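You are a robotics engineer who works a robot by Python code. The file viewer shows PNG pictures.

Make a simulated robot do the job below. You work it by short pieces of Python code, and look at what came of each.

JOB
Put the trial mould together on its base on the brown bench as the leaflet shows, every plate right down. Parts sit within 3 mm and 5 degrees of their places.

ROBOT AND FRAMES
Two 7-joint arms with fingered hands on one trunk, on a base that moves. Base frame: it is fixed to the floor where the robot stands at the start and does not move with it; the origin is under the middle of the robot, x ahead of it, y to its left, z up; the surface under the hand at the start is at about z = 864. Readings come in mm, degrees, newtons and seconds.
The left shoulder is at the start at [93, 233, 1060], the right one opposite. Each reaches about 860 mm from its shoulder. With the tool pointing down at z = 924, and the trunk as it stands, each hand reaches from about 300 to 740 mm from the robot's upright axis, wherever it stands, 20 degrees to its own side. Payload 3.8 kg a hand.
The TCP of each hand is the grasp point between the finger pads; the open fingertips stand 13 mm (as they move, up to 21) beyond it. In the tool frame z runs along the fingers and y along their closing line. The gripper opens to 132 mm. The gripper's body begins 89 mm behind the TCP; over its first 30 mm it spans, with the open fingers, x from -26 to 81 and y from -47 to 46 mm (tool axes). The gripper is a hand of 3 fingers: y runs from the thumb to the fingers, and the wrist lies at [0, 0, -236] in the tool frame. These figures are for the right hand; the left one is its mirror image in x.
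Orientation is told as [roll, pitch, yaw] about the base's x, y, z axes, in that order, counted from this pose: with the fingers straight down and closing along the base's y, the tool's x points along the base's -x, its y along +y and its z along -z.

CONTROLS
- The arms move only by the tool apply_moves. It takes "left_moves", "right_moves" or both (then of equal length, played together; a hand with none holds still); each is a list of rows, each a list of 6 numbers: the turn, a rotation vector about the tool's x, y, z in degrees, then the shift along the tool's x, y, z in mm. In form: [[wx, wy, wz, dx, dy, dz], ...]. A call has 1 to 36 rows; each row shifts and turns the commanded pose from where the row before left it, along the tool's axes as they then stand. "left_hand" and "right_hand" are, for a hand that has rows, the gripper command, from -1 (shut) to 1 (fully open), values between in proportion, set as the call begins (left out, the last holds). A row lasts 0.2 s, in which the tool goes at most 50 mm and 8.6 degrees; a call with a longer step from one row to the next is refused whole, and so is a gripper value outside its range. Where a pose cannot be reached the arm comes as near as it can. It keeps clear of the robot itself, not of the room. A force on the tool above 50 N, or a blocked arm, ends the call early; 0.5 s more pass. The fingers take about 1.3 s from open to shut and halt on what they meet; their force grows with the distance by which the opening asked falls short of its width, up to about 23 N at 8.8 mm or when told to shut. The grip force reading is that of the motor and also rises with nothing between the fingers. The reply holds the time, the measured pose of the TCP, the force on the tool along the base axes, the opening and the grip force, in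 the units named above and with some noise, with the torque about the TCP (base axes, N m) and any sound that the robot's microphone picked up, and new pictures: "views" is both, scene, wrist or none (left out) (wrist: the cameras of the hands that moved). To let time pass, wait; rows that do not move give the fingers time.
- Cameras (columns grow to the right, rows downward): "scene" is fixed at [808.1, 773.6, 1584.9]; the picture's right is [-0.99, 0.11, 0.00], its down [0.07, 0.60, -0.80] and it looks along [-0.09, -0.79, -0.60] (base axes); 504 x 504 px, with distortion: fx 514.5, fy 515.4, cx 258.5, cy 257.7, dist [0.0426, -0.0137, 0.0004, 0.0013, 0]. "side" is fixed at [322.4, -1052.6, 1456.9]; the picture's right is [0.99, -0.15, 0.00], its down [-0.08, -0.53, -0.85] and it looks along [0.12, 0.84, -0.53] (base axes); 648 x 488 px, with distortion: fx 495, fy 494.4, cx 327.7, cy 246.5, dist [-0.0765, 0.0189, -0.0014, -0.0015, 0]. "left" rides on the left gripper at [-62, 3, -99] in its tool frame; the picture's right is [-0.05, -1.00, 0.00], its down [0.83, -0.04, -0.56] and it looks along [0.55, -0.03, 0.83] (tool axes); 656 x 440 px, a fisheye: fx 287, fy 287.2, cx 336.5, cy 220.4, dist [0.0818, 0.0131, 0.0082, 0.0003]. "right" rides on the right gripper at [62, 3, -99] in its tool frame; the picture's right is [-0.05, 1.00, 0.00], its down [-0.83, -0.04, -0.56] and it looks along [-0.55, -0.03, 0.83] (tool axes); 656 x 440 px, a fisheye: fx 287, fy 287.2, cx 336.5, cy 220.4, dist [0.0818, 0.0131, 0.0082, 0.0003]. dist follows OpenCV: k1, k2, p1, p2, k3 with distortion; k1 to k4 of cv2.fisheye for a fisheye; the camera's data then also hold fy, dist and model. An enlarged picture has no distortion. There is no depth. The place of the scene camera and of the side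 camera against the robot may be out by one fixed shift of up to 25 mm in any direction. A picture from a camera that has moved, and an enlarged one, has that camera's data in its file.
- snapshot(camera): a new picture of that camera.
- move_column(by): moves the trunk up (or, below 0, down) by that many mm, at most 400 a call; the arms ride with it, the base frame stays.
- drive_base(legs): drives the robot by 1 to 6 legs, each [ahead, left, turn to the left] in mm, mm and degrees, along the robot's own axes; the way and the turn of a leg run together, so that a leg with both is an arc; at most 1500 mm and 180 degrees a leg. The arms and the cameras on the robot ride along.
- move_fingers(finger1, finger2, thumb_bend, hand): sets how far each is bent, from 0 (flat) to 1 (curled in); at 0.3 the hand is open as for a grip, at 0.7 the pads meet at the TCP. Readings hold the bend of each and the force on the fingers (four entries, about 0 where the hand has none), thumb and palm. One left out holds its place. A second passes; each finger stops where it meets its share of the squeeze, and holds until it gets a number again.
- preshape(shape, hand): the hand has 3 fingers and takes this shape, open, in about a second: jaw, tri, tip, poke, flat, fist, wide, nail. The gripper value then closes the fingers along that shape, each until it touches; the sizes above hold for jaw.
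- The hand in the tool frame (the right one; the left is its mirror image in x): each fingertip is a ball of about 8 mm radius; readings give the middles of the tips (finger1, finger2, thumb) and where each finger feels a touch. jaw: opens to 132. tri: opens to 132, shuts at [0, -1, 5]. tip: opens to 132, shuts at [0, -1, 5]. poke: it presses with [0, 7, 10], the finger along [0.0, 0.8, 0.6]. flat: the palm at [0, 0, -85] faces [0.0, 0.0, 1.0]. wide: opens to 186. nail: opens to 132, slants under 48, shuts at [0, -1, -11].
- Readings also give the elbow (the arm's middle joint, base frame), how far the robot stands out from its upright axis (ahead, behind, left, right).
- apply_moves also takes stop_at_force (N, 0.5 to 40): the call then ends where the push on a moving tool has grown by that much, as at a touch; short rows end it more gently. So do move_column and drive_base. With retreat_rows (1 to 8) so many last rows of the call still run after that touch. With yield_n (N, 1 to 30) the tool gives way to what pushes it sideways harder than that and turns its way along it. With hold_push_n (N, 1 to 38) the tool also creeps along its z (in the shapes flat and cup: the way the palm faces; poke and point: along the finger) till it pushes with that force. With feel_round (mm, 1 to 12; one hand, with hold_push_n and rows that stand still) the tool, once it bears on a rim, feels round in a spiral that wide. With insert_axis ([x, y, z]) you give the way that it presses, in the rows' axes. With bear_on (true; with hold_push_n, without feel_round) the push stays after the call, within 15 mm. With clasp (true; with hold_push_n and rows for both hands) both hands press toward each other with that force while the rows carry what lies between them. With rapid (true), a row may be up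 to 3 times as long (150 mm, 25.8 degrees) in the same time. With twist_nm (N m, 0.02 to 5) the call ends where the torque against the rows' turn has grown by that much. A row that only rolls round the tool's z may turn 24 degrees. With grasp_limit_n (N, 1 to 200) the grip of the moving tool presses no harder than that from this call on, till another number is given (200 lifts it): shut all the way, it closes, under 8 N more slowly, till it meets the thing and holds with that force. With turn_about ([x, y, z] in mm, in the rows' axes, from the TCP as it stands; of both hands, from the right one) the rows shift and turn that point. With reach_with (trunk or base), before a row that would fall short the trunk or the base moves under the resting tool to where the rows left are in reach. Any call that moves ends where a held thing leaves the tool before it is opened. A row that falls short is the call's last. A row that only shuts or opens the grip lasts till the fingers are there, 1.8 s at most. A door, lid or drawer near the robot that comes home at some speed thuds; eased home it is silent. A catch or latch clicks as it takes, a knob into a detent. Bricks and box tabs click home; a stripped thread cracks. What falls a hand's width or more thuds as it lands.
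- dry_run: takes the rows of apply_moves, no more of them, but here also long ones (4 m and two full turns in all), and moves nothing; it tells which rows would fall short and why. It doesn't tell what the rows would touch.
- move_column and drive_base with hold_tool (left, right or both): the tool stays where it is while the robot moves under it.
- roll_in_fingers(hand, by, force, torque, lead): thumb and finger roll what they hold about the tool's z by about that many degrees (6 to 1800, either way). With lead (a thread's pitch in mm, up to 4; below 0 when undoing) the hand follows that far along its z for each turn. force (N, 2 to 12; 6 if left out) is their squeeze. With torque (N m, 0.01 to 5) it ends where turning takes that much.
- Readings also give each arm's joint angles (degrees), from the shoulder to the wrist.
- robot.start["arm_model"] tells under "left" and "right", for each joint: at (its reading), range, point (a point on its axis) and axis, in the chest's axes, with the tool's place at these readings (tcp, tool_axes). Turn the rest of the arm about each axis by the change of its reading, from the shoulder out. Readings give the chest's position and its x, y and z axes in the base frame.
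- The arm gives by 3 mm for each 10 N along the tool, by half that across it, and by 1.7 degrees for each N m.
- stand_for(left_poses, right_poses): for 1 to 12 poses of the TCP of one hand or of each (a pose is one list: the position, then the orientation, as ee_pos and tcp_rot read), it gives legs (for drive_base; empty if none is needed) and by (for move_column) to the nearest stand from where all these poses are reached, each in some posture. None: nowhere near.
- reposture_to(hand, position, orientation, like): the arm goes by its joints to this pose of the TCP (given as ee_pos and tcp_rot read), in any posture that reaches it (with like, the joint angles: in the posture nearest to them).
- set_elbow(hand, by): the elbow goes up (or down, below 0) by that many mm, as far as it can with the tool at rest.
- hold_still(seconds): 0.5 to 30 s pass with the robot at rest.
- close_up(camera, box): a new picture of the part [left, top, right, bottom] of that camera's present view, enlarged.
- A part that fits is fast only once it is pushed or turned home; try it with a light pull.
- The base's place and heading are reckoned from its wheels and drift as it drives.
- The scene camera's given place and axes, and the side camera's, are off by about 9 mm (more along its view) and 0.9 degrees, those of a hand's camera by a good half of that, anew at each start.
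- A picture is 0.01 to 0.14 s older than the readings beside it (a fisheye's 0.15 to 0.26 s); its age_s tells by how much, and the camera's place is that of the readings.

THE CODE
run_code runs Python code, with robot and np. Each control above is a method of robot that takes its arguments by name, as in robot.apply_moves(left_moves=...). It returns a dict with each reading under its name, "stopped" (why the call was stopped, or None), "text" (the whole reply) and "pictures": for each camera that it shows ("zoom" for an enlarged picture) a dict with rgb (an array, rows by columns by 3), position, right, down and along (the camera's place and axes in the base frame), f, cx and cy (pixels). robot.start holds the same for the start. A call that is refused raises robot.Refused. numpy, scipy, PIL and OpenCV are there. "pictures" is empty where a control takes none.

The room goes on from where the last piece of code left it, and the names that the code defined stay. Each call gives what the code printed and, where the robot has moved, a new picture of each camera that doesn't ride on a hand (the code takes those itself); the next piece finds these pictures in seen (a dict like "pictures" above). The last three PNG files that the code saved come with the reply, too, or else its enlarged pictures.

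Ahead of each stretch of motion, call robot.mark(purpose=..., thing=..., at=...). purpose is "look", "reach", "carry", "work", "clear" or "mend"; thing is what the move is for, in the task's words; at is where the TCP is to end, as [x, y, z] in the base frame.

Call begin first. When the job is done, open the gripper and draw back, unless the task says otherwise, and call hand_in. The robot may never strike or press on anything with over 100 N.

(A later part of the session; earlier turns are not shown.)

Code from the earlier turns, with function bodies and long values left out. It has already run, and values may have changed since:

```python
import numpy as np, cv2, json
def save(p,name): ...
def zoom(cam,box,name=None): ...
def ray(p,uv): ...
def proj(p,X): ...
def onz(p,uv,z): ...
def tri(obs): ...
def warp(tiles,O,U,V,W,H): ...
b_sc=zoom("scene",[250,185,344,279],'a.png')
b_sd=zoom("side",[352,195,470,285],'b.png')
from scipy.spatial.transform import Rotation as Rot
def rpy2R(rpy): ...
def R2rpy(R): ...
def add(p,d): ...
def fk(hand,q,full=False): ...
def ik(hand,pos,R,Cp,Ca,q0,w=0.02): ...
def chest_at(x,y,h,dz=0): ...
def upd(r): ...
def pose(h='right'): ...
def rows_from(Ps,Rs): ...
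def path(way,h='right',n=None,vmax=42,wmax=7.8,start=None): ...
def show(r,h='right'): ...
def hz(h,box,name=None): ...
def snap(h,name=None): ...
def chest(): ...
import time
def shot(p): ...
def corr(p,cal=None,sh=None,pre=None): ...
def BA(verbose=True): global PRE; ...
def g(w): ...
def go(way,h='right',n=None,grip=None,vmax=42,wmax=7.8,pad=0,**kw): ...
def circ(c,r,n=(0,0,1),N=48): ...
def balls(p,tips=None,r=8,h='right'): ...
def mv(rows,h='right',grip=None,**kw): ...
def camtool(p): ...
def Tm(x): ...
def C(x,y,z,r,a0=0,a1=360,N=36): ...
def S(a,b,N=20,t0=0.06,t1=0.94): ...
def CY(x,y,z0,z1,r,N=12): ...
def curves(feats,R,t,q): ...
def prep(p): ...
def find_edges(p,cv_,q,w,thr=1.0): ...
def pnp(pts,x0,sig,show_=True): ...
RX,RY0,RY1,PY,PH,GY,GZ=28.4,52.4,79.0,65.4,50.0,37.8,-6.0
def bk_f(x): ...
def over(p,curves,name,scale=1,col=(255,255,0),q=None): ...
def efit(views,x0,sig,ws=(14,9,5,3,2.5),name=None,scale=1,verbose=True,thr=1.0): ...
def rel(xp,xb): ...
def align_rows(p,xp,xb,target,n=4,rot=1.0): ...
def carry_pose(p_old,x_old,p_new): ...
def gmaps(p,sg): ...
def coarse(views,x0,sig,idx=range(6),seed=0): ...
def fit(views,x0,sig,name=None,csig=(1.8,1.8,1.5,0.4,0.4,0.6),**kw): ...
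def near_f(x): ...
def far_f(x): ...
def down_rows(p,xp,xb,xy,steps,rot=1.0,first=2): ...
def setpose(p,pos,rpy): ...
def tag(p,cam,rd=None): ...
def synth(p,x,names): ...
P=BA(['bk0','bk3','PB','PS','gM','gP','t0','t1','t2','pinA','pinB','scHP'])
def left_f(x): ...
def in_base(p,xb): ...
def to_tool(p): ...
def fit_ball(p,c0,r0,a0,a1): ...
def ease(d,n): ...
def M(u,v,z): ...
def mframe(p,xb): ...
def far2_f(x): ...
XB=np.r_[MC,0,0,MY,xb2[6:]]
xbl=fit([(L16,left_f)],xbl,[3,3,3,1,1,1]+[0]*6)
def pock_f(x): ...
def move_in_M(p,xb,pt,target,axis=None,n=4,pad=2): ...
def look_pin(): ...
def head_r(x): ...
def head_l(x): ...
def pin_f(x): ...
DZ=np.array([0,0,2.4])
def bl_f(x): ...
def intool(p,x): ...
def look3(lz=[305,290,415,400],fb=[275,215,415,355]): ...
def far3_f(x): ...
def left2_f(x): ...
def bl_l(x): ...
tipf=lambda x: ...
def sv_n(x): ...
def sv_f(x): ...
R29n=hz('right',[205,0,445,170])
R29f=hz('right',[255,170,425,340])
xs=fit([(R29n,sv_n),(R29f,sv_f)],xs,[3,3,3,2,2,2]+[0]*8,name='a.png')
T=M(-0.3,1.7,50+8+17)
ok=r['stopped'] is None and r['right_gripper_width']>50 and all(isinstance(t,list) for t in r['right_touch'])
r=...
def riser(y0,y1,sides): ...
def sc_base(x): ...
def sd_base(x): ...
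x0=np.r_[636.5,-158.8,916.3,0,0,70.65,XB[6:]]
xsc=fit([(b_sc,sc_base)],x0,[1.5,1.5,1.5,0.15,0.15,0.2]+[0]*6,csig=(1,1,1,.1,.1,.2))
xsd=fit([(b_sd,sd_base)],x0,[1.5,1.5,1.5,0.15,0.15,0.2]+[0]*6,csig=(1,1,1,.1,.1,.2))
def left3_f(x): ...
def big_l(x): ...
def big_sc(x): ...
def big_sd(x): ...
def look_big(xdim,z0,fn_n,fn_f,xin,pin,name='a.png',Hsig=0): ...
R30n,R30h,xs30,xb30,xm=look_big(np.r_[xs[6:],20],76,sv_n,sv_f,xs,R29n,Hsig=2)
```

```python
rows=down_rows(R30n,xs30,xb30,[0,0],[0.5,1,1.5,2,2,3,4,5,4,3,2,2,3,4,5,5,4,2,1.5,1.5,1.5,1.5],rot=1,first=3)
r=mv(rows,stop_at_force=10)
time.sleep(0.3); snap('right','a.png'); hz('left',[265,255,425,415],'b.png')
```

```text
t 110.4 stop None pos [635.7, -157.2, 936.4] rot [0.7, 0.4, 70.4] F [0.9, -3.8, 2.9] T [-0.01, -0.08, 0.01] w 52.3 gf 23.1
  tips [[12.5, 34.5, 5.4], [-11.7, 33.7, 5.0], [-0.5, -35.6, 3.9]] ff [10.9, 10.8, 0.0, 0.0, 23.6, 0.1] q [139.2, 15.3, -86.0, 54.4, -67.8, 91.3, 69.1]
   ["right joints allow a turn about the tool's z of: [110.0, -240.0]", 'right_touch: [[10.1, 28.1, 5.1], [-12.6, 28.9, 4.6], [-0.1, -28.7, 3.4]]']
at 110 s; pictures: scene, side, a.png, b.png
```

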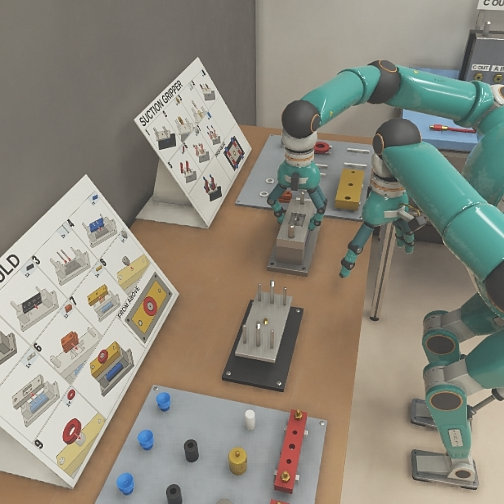

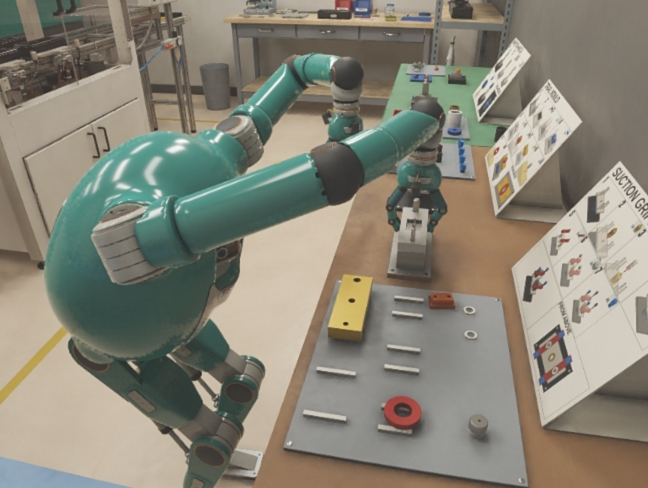

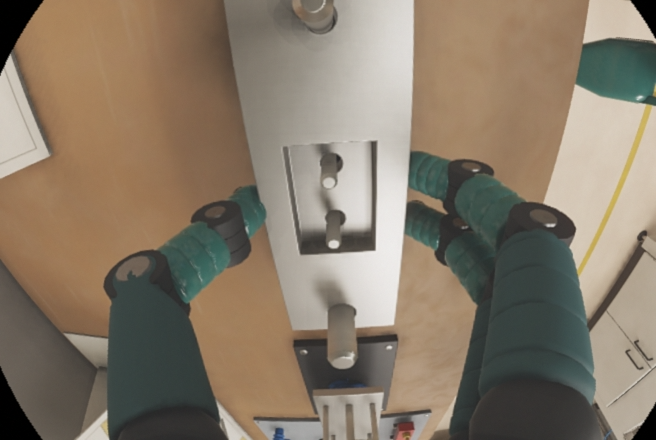

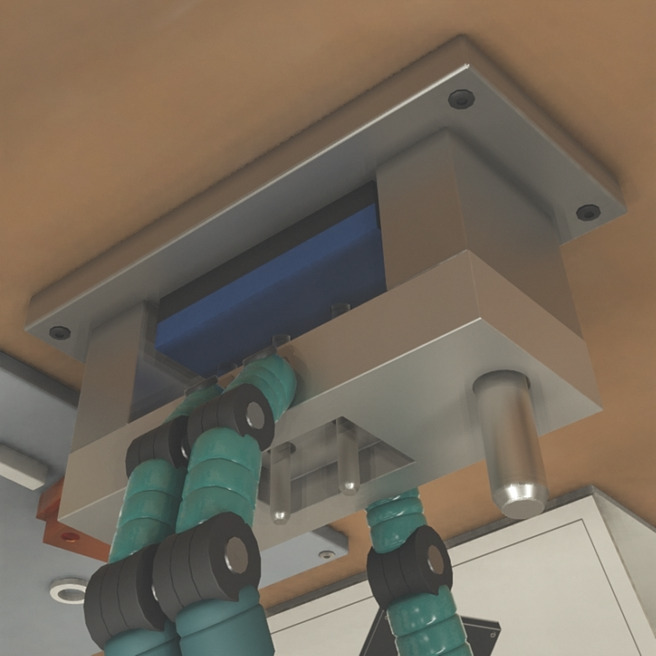

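```python
robot.mark(purpose="clear",thing="silver plate",at=[636.,-157.,992.])
r=mv([[0]*6]*3,grip=g(72))
p_,r_=pose()
r=go([[p_[0],p_[1],992,0,0,70.6]],vmax=25,pad=1)
R31n=hz('right',[245,0,415,170]); R31f=hz('right',[260,130,420,290]); L31=hz('left',[265,255,425,415]); 
def top_n(x):
    rs,fs,ch=x[6],x[7],x[10]; return [C(0,-PY,PH,fs),C(0,-PY,PH-ch,rs)],x[:6]
SV=xs[6:].copy(); SV[4]=16.6; SV[5]=24.6
def left4_f(x):
    rs,fs,rb,fb,c1_,c2_=x[6:12]; B=44.0;BL=98.5
    return [C(0,PY,PH,fb),CY(0,PY,24,PH-c2_,rb),S((-RX,RY0,-2),(-RX,RY0,-40)),S((RX,RY1,-2),(RX,RY1,-40)),S((-RX,-RY1,-2),(-RX,-RY1,-40)),S((-B,-BL,-43),(-B,BL,-43),30),S((-B,BL,-43),(B,BL,-43)),S((B,BL,-43),(B,RY1-5,-43),8),S((-B,-BL,-43),(-20,-BL,-43),8)],x[:6]
xl=fit([(L31,left4_f)],xbl,[0.5,0.5,0.5,0.1,0.1,0.1]+[0]*6,name='c.png',csig=(.5,.5,.5,.1,.1,.1))
c_=tag(zoom('scene',[258,180,342,264]),'scene'); s_=tag(zoom('side',[360,190,468,271]),'side')
def strip(fn,drop):
    def f(x):
        F,p=fn(x); return [a for i,a in enumerate(F) if i not in drop],p
    return f
xsv=fit([(mframe(L31,xl),big_l),(mframe(c_,xsc),big_sc),(mframe(s_,xsd),big_sd)],np.r_[0,0,19.4,0,0,90,SV,19.4],[3,3,3,2,2,2]+[0]*9,name='a.png',csig=(.7,.7,.7,.2,.2,.3),scale=0.8)
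save(R31n,'b.png')
```

```text
t 112.8 stop None pos [635.7, -157.3, 936.7] rot [0.7, 0.4, 70.4] F [0.2, 0.3, -0.4] T [0.04, 0.0, 0.01] w 70.3 gf 0.1
  tips [[11.7, 43.4, 5.6], [-12.2, 43.8, 5.4], [-0.7, -44.7, 4.5]] ff [0.0, 0.0, 0.0, 0.1, 0.0, 0.0] q [139.2, 15.4, -86.0, 54.5, -67.8, 91.3, 69.1]
   ["right joints allow a turn about the tool's z of: [110.0, -240.0]"]
t 114.3 stop None pos [637.2, -156.4, 987.8] rot [0.3, 0.4, 70.9] F [0.5, 0.4, 0.3] T [-0.01, 0.01, 0.01] w 70.3 gf 0.0
  tips [[11.7, 43.4, 5.6], [-12.2, 43.8, 5.4], [-0.7, -44.7, 4.5]] ff [0.1, 0.1, 0.0, 0.0, 0.0, 0.0] q [143.5, 14.4, -84.0, 48.8, -66.1, 96.5, 66.2]
   ["right joints allow a turn about the tool's z of: [110.0, -240.0]"]
fit [ 634.05 -156.19  917.69   -0.21    0.17   71.12    4.43    2.44    6.91    4.87    3.24    3.08] 
 sd [0.11 0.17 0.15 0.05 0.08 0.05 0.   0.   0.   0.   0.   0.  ] n 112 med 0.36
fit [-0.55  0.49 20.01  0.06 -0.32 89.87 28.56 79.14  5.23  7.48 16.6  24.6   9.17  4.56 19.4 ] 
 sd [0.03 0.05 0.03 0.03 0.08 0.03 0.   0.   0.   0.   0.   0.   0.   0.   0.  ] n 386 med 0.38
at 114 s; pictures: scene, side, c.png, a.png, b.png
```

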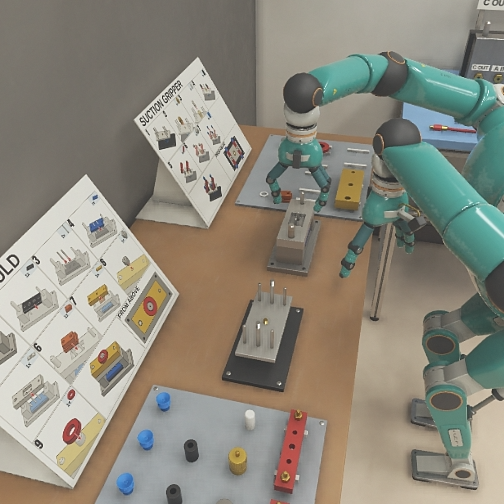

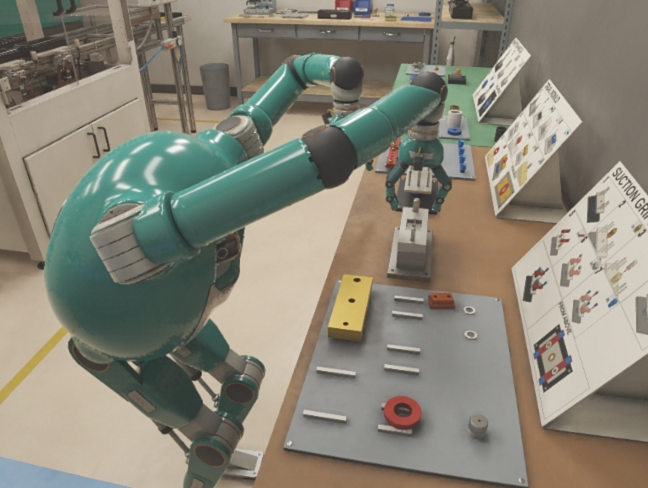

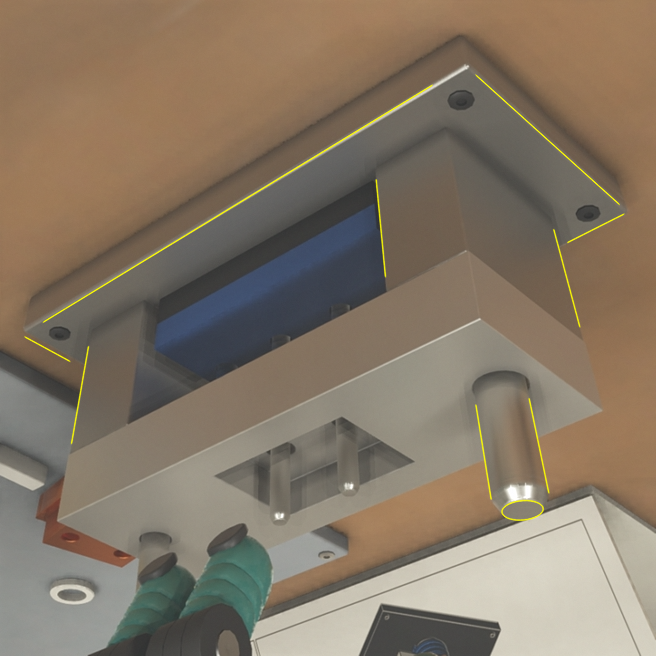

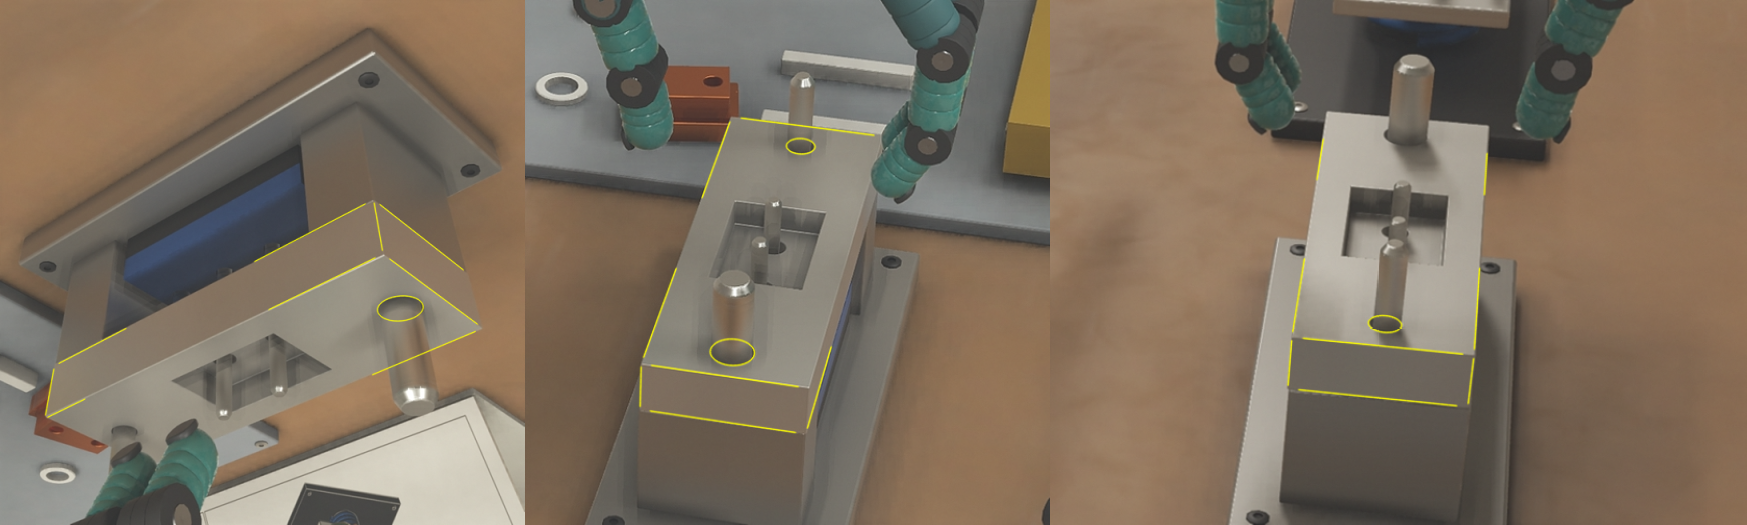

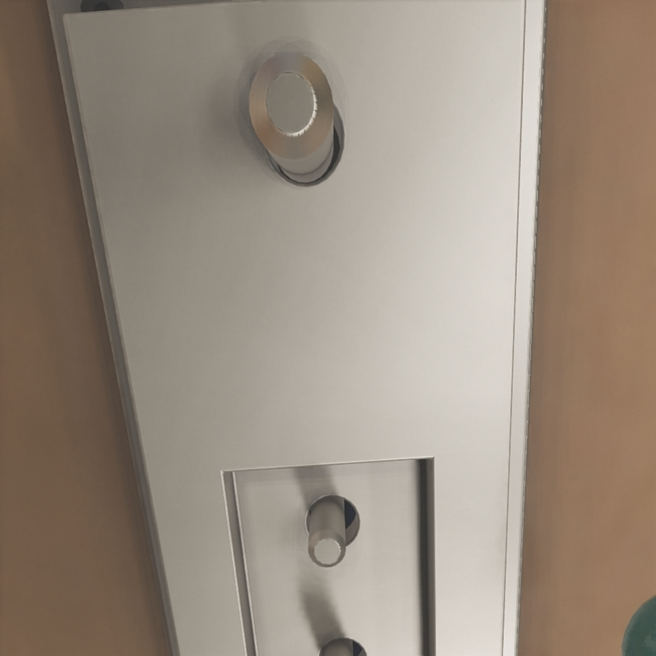

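```python
SU,SVv,SH_=-0.55,0.5,19.8
def top_n(x):
    rs,fs,ch=x[6],x[7],x[10]; W,L=28.56,79.14; a,b,h=SU,SVv,SH_
    return [C(0,-PY,PH,fs),C(0,-PY,PH-ch,rs),S((a+W,b-L,h),(a+W,b-30,h)),S((a-W,b-L,h),(a-W,b-30,h)),S((a+W,b-L,h),(a-W,b-L,h))],x[:6]
def top_f(x):
    rb,fb,ch=x[8],x[9],x[11]; W,L=28.56,79.14; a,b,h=SU,SVv,SH_
    return [C(0,PY,PH,fb),C(0,PY,PH-ch,rb,180,360,18),CY(0,PY,24,PH-ch,rb),S((a+W,b+L,h),(a+W,b+45,h)),S((a-W,b+L,h),(a-W,b+45,h)),S((a+W,b+L,h),(10,b+L,h),10),S((a-W,b+L,h),(-10,b+L,h),10)],x[:6]
xb31=fit([(R31n,top_n),(R31f,top_f)],XB,[3,3,3,1,1,1]+[0]*6,name='c.png')
qr=mframe(R31n,xb31); qf=mframe(R31f,xb31)
for q_,v0 in((qr,-13.2),(qf,12.5)): fit([(q_,tipf)],[0.2,v0,30.2,0,0,90],[1,1,0,0,0,0],csig=(.6,.6,.01,.01,.01,.01))
oC=(P['or0']+P['or1'])/2+DZ; d_=P['or0']-P['or1']; oY=np.degrees(np.arctan2(d_[1],d_[0])); print(oC,oY)
robot.mark(purpose="reach",thing="orange insert",at=[float(oC[0]),float(oC[1]),890.])
w=[[640,-250,1000,0,0,115],[oC[0],oC[1]+12,965,0,0,162],[oC[0],oC[1],920,0,0,oY]]
r=go(w,grip=g(44),wmax=8,pad=2)
R32=snap('right','b.png'); R32m=hz('right',[265,95,405,235],'a.png')
```

```text
fit [ 637.68 -160.47  921.96   -0.18   -0.32   71.16    4.43    2.44    6.91    4.87    3.24    3.08] 
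 sd [0.04 0.04 0.07 0.06 0.06 0.01 0.   0.   0.   0.   0.   0.  ] n 164 med 0.31
fit [  0.4  -13.34  30.2    0.     0.    90.  ] 
 sd [0.05 0.05 0.   0.   0.   0.  ] n 21 med 0.3
fit [ 0.48 12.37 30.2   0.    0.   90.  ] 
 sd [0.05 0.06 0.   0.   0.   0.  ] n 20 med 0.52
[ 640.59 -349.78  888.86] 172.14343399015854
t 118.0 stop None pos [639.8, -348.4, 920.5] rot [-0.3, 0.0, 171.9] F [-0.4, 0.2, -0.5] T [-0.02, 0.0, 0.01] w 42.9 gf 0.1
  tips [[12.2, 30.5, 4.2], [-11.7, 29.5, 4.4], [0.2, -30.3, 5.0]] ff [0.1, 0.0, 0.0, 0.1, 0.1, 0.1] q [126.3, 41.9, -77.3, 73.7, -78.9, 94.5, -40.4]
   ["right joints allow a turn about the tool's z of: [220.0, -130.0]"]
at 118 s; pictures: scene, side, c.png, b.png, a.png
```

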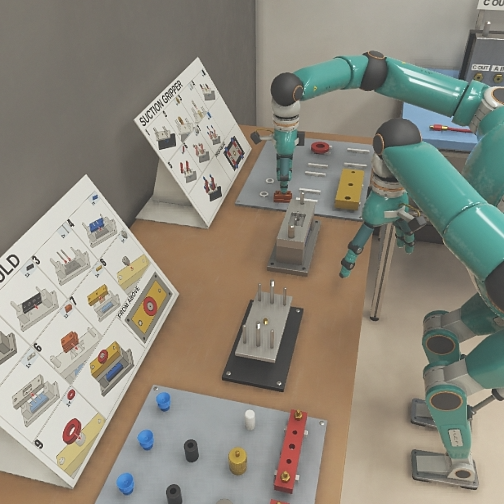

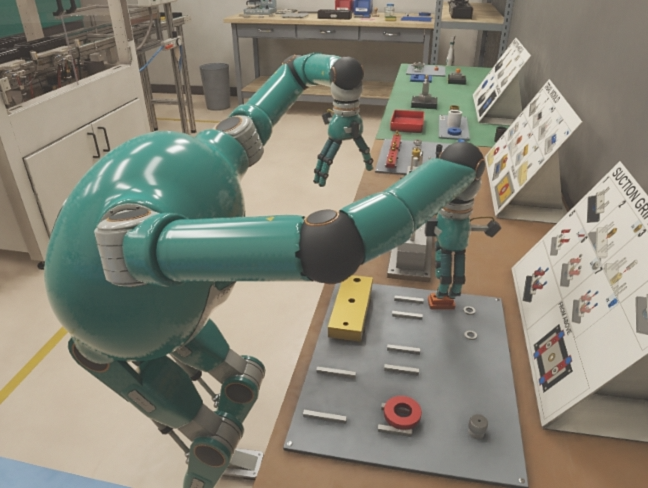

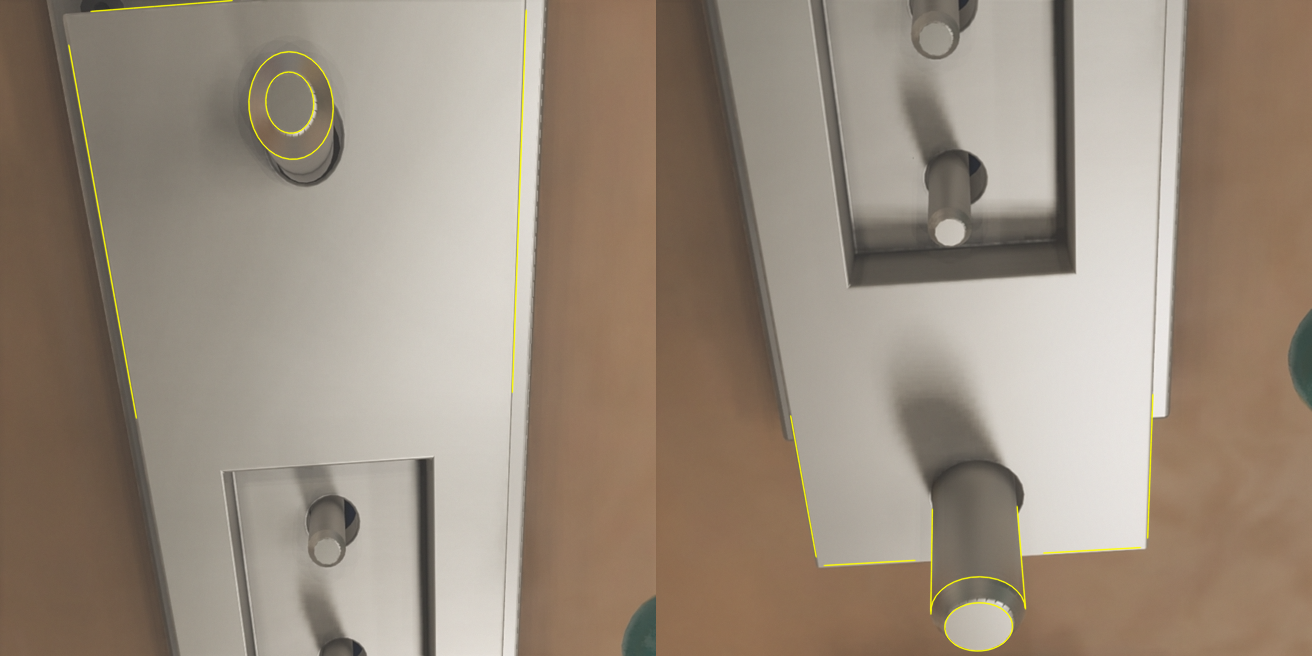

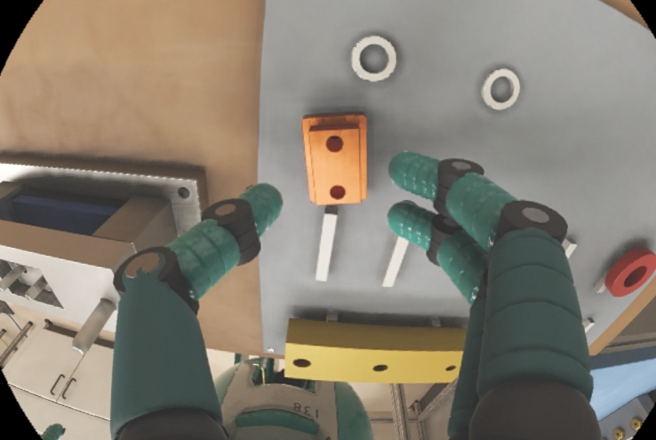

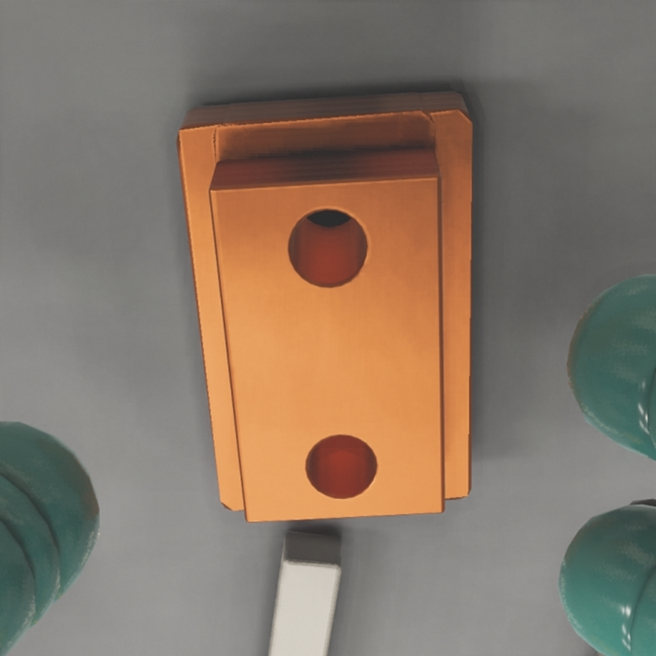

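```python
x0=pnp([(R32m,(328,247),(0,-12.92,0)),(R32m,(341.5,466.5),(0,12.92,0))],np.r_[oC,0,0,oY],[4,4,3,0.05,0.05,2])
qq=mframe(R32m,x0); print(onz(qq,[(211,190),(440,177),(246,521),(444,512)],0)); print(onz(qq,[(178,135),(472,120),(221,505),(470,495),(300,120)],-10))
def or_f(x):
    w,l,rh,W,L,h=x[6:12]
    return [C(0,-12.92,0,rh),C(0,12.92,0,rh),S((w,-l,0),(w,l,0)),S((-w,-l,0),(-w,l,0)),S((w,l,0),(-w,l,0)),S((w,-l,0),(-w,-l,0)),S((W,-L+2,-h),(W,L-2,-h)),S((-W,-L+2,-h),(-W,L-2,-h)),S((W-2,-L,-h),(-W+2,-L,-h))],x[:6]
xo=efit([(R32m,or_f)],np.r_[x0,11.6,19.5,4.0,15.7,23.7,10],[3,3,3,0.2,0.2,2,1,1,1,0.5,0.5,1.5],name='a.png'); print(intool(R32m,xo))
```

```text
pnp [ 641.57 -349.48  889.85    0.      0.    172.01] res [0.1 0.1]
[[ 11.52 -19.5    0.  ]
 [-11.75 -19.46   0.  ]
 [ 11.73  19.56   0.  ]
 [-11.77  19.69   0.  ]]
[[ 15.52 -22.7  -10.  ]
 [-15.89 -22.44 -10.  ]
 [ 15.81  22.87 -10.  ]
 [-15.75  23.25 -10.  ]
 [  2.38 -23.49 -10.  ]]
fit [ 641.21 -349.3   889.17    0.01    0.15  171.98   11.79   19.68    4.17   15.87   23.48   11.21] 
 sd [0.12 0.03 0.31 0.19 0.14 0.07 0.04 0.04 0.02 0.13 0.25 1.06] n 157 med 0.3
[ 1.53  0.86 31.33 -0.45 -0.01 -0.08]
at 118 s; pictures: a.png
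```

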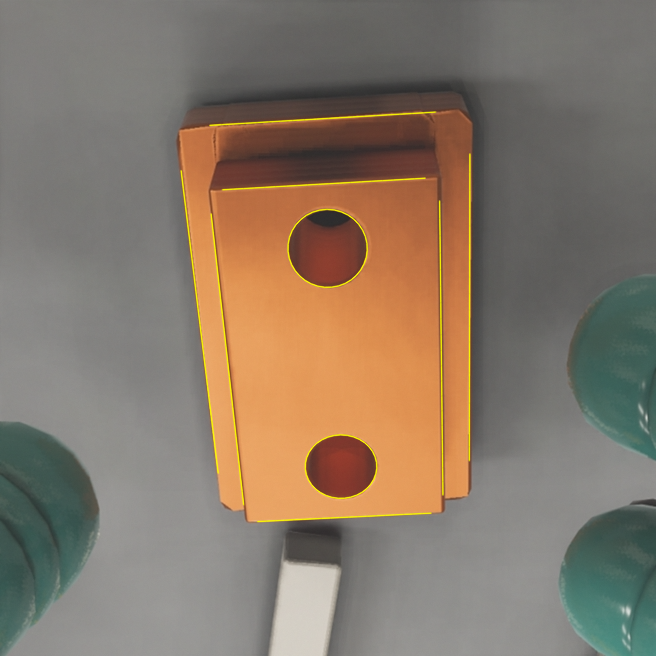

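```python
r=mv(ease([0,0,0,1.5,1.3,30.0],5)+[[0]*6])
R33m=hz('right',[255,115,415,275])
xo2=fit([(R33m,or_f)],xo,[3,3,3,0.5,0.5,2]+[0]*6,verbose=False); t_=intool(R33m,xo2); print(t_)
dz=t_[2]-1.6
r=mv([[0,0,0,0,0,dz if abs(dz)>0.7 else 0]]+[[0]*6]*3,grip=-1,grasp_limit_n=12)
R34m=hz('right',[255,115,415,275])
xo=fit([(R34m,or_f)],xo2,[3,3,3,1,1,2]+[0]*6,name='a.png'); print(intool(R34m,xo))
```

```text
t 119.3 stop None pos [639.8, -349.6, 889.5] rot [-0.3, -0.1, 171.9] F [-0.4, -0.6, -0.6] T [0.0, -0.02, 0.03] w 42.9 gf 0.0
  tips [[12.2, 30.5, 4.2], [-11.7, 29.5, 4.4], [0.2, -30.3, 5.0]] ff [0.0, 0.0, 0.1, 0.0, 0.0, 0.0] q [124.0, 42.0, -79.3, 75.3, -79.9, 91.0, -40.0]
   ["right joints allow a turn about the tool's z of: [240.0, -130.0]"]
[ 1.76  0.14  3.17 -0.47  0.02  0.02]
t 120.6 stop None pos [639.8, -349.6, 889.3] rot [-0.3, 0.0, 171.9] F [-1.0, 1.7, 2.2] T [-0.02, -0.01, 0.0] w 21.6 gf 5.2
  tips [[11.7, 19.5, 4.7], [-12.2, 18.5, 4.1], [0.2, -19.5, 4.5]] ff [1.6, 1.4, 0.0, 0.0, 3.4, 0.0] q [124.0, 42.0, -79.3, 75.3, -79.9, 90.9, -40.0]
   ["right joints allow a turn about the tool's z of: [240.0, -130.0]", 'right_touch: [[11.8, 15.1, 10.9], [-12.1, 14.0, 10.3], [-0.3, -14.3, 5.8]]']
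fit [ 641.06 -348.74  888.32    0.58   -0.22  171.89   11.79   19.68    4.17   15.87   23.48   11.21] 
 sd [0.06 0.02 0.12 0.14 0.17 0.07 0.   0.   0.   0.   0.   0.  ] n 131 med 0.3
[ 1.13 -1.02  0.98 -0.08 -0.58  0.01]
at 121 s; pictures: scene, side, a.png
```

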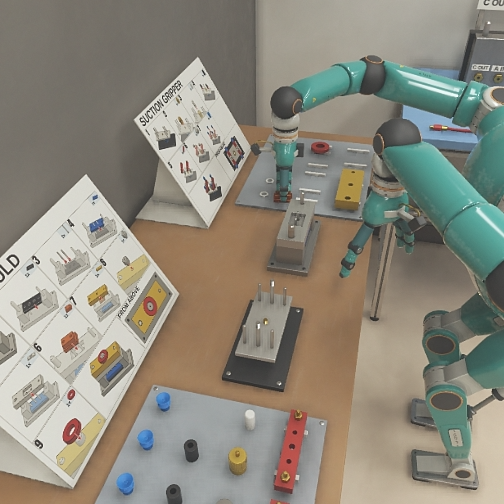

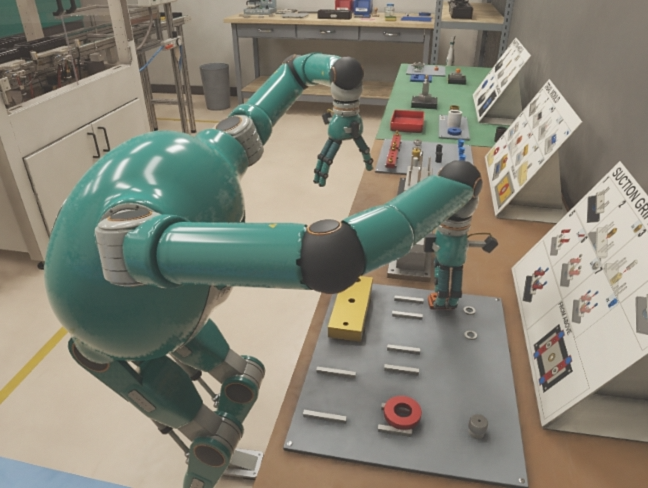

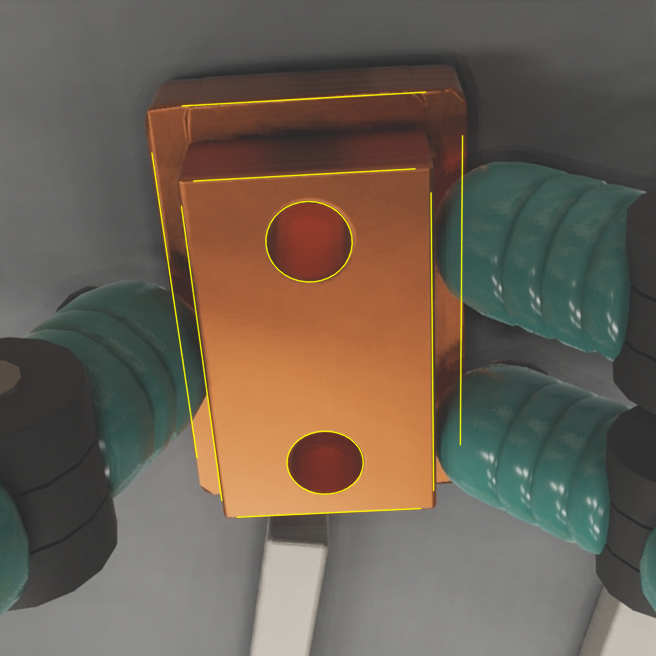

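```python
r=mv([[0,0,0,0,0,-0.6]]+[[0]*6]*2)
R34m=hz('right',[255,115,415,275])
xo=fit([(R34m,or_f)],xo,[3,3,3,1,1,2]+[0]*6,name='a.png'); print(intool(R34m,xo))
```

```text
t 121.6 stop None pos [639.8, -349.2, 889.8] rot [-0.2, 0.0, 171.9] F [0.2, 0.1, 0.7] T [-0.03, 0.04, 0.0] w 20.0 gf 11.2
  tips [[12.1, 17.4, 4.6], [-11.9, 18.5, 4.5], [0.6, -17.8, 3.2]] ff [5.2, 5.7, 0.1, 0.1, 10.5, 0.0] q [124.1, 42.0, -79.3, 75.3, -79.9, 91.0, -40.0]
   ["right joints allow a turn about the tool's z of: [240.0, -130.0]", 'right_touch: [[10.6, 14.1, 8.5], [-11.6, 14.3, 7.0], [0.3, -12.0, 4.7]]']
fit [ 640.99 -349.67  889.09    0.3    -1.77  171.97   11.79   19.68    4.17   15.87   23.48   11.21] 
 sd [0.05 0.02 0.12 0.14 0.2  0.08 0.   0.   0.   0.   0.   0.  ] n 128 med 0.31
[ 1.25  0.3   0.71  1.57 -0.3  -0.07]
at 122 s; pictures: scene, side, a.png
```

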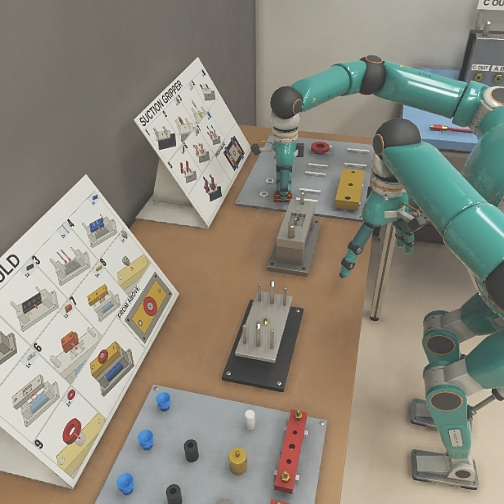

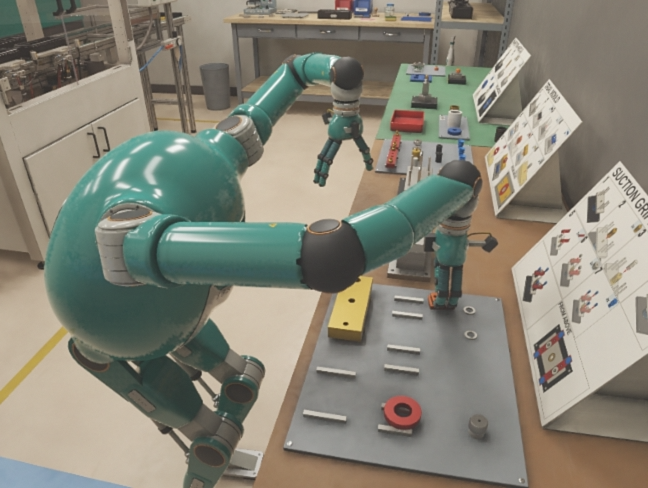

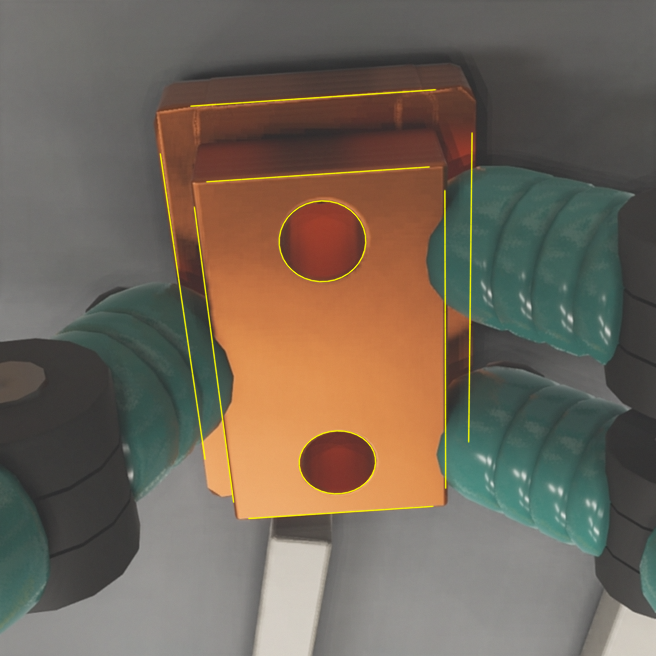

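```python
p_,r_=pose(); T=M(0.3,1.3,30.2+8+20.7)
robot.mark(purpose="carry",thing="orange insert",at=[float(T[0]),float(T[1]),950.])
w=[[p_[0],p_[1],912,0,0,171.9],[p_[0]+1,p_[1]+12,975,0,0,158],[645,-250,1012,0,0,108],[*M(2,-8,88),0,0,74],[*M(0.3,1.3,76),0,0,70.7],[*T,0,0,70.7]]
r=go(w,vmax=30,wmax=7.5,pad=3)
def look_top(mb=[255,115,415,275]):
    n_=hz('right',[230,0,420,150]); f_=hz('right',[260,180,430,350]); m_=hz('right',mb); return n_,f_,m_
R35n,R35f,R35m=look_top(); L35=hz('left',[265,265,425,425])
xb35=fit([(R35n,top_n),(R35f,top_f)],XB,[3,3,3,1,1,1]+[0]*6,name='a.png')
def or_f(x):
    w,l,rh,W,L,h=x[6:12]
    return [C(0,-12.92,0,rh),C(0,12.92,0,rh),S((w,-l,0),(w,-6,0),10),S((w,10,0),(w,l,0),8),S((-w,-4,0),(-w,6,0),8),S((w,l,0),(-w,l,0)),S((w,-l,0),(-w,-l,0)),S((W,-L+2,-h),(W,-8,-h)),S((W-2,-L,-h),(-W+2,-L,-h))],x[:6]
xo35=fit([(R35m,or_f)],carry_pose(R34m,xo,R35m),[3,3,3,2,2,2]+[0]*6,name='b.png',csig=(.6,.6,.6,1,1,.5)); print(intool(R35m,xo35)); print('rel',rel(xo35,xb35)); save(L35,'c.png')
```

```text
t 126.1 stop None pos [637.1, -160.9, 976.0] rot [0.3, 0.1, 71.0] F [0.2, 0.0, -1.3] T [-0.01, -0.01, 0.03] w 20.0 gf 11.4
  tips [[12.1, 17.4, 4.6], [-11.9, 18.5, 4.5], [0.6, -17.8, 3.2]] ff [4.9, 6.0, 0.1, 0.0, 10.9, 0.0] q [142.1, 15.8, -84.0, 51.8, -67.0, 95.1, 67.1]
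   ["right joints allow a turn about the tool's z of: [110.0, -240.0]", 'right_touch: [[12.1, 14.0, 7.7], [-11.7, 13.2, 4.9], [0.8, -12.4, 5.0]]']
fit [ 637.15 -160.1   919.38   -0.26   -0.06   70.66    4.43    2.44    6.91    4.87    3.24    3.08] 
 sd [0.03 0.03 0.05 0.05 0.05 0.01 0.   0.   0.   0.   0.   0.  ] n 172 med 0.4
fit [ 636.   -161.89  975.21    0.26   -1.83   70.83   11.79   19.68    4.17   15.87   23.48   11.21] 
 sd [0.03 0.05 0.12 0.15 0.19 0.09 0.   0.   0.   0.   0.   0.  ] n 123 med 0.25
[ 1.29  0.71  0.8   2.13 -0.36  0.16]
rel [-0.44 -2.32 55.82  0.53 -1.77  0.17]
at 126 s; pictures: scene, side, a.png, b.png, c.png
```

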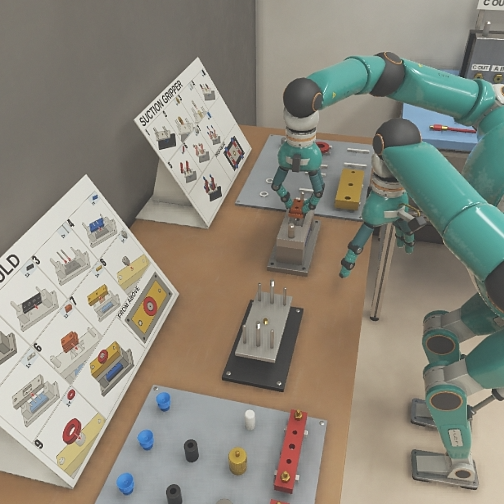

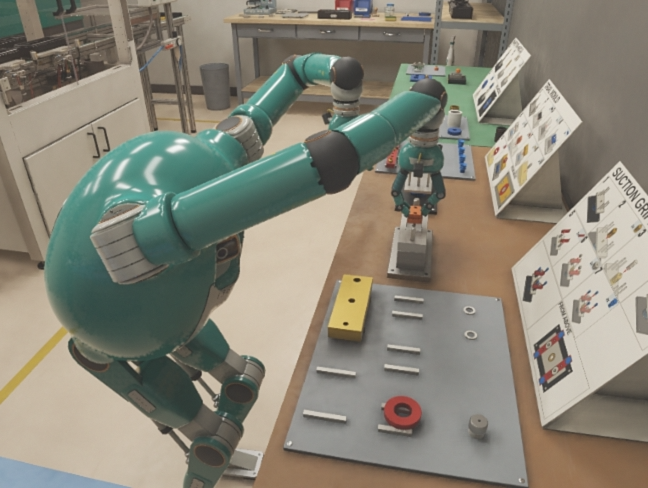

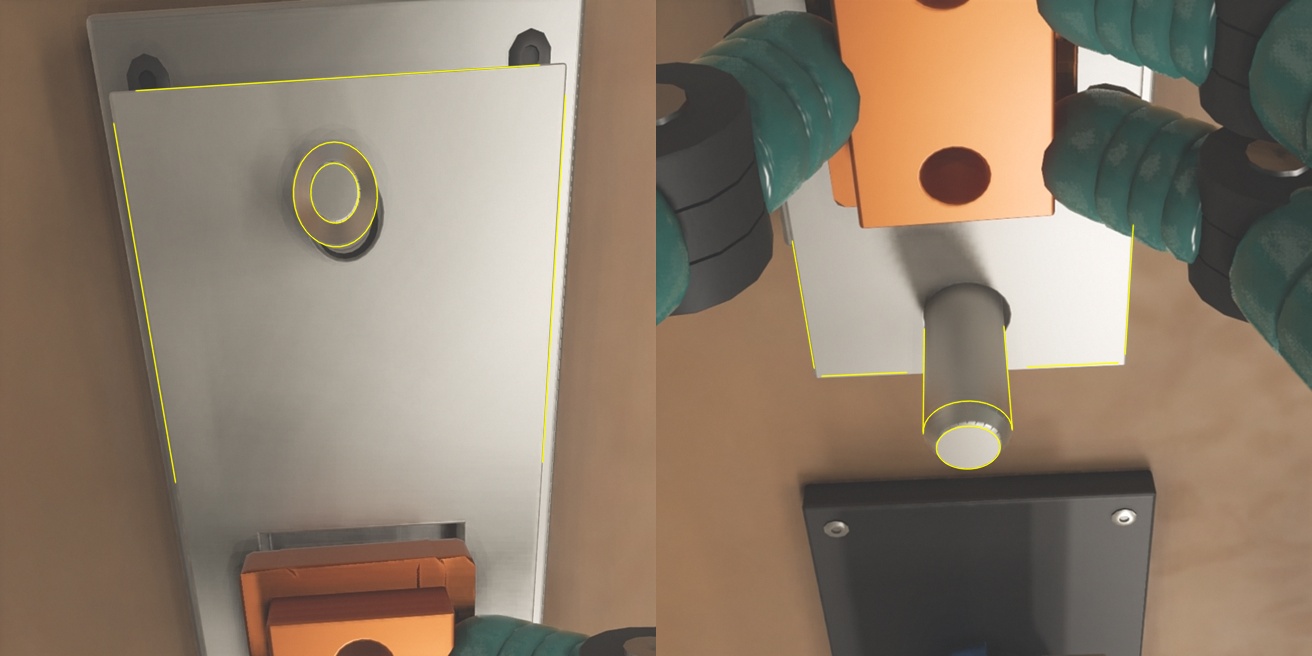

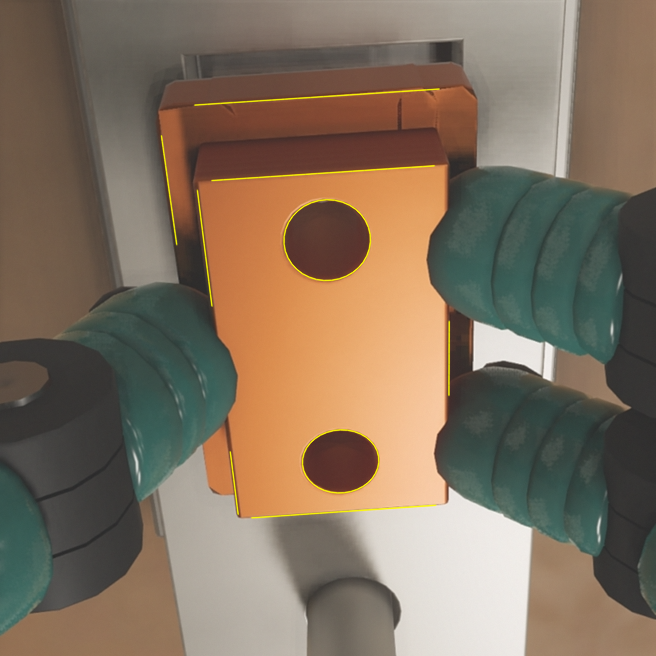

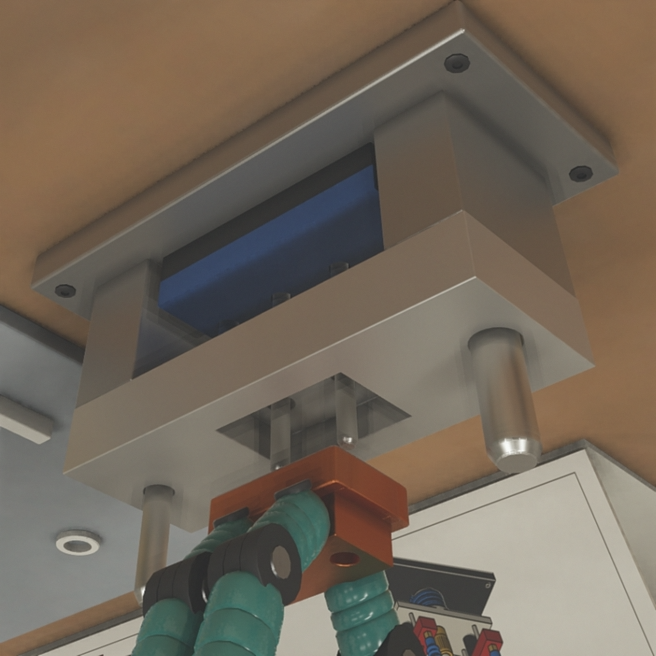

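```python
rows=down_rows(R35m,xo35,xb35,[-0.1,0.0],[0.5,1,1.5,2,2,3,2.5,1.3],rot=1,first=3)
r=mv(rows+[[0]*6]*2,stop_at_force=4)
R36n,R36f,R36m=look_top(); L36=hz('left',[305,290,415,400],'c.png')
xb36=fit([(R36n,top_n),(R36f,top_f)],xb35,[3,3,3,1,1,1]+[0]*6)
xo36=fit([(R36m,or_f)],carry_pose(R35m,xo35,R36m),[3,3,3,2,2,2]+[0]*6,name='b.png',csig=(.6,.6,.6,1,1,.5)); print(intool(R36m,xo36)); print('rel',rel(xo36,xb36))
```

```text
t 128.3 stop None pos [639.5, -157.6, 962.7] rot [1.9, 0.5, 70.7] F [0.2, -0.2, -1.3] T [0.0, 0.0, -0.04] w 20.1 gf 11.9
  tips [[12.1, 17.4, 4.6], [-11.9, 18.5, 4.5], [0.6, -17.8, 3.2]] ff [4.9, 5.9, 0.1, 0.0, 11.0, 0.1] q [140.8, 13.8, -84.3, 48.5, -66.8, 95.6, 65.8]
   ["right joints allow a turn about the tool's z of: [110.0, -240.0]", 'right_touch: [[12.0, 13.4, 7.4], [-11.6, 12.6, 5.3], [-0.1, -12.0, 4.8]]']
fit [ 637.14 -159.1   919.86    0.1    -0.2    70.75    4.43    2.44    6.91    4.87    3.24    3.08] 
 sd [0.03 0.02 0.04 0.04 0.05 0.01 0.   0.   0.   0.   0.   0.  ] n 176 med 0.45
fit [ 638.36 -158.65  962.07   -0.25   -0.22   70.5    11.79   19.68    4.17   15.87   23.48   11.21] 
 sd [0.03 0.06 0.13 0.15 0.19 0.09 0.   0.   0.   0.   0.   0.  ] n 121 med 0.19
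[ 1.36  0.71  0.66  2.12 -0.26  0.2 ]
rel [ 1.15  0.9  42.21 -0.35 -0.02 -0.25]
at 128 s; pictures: scene, side, c.png, b.png
```

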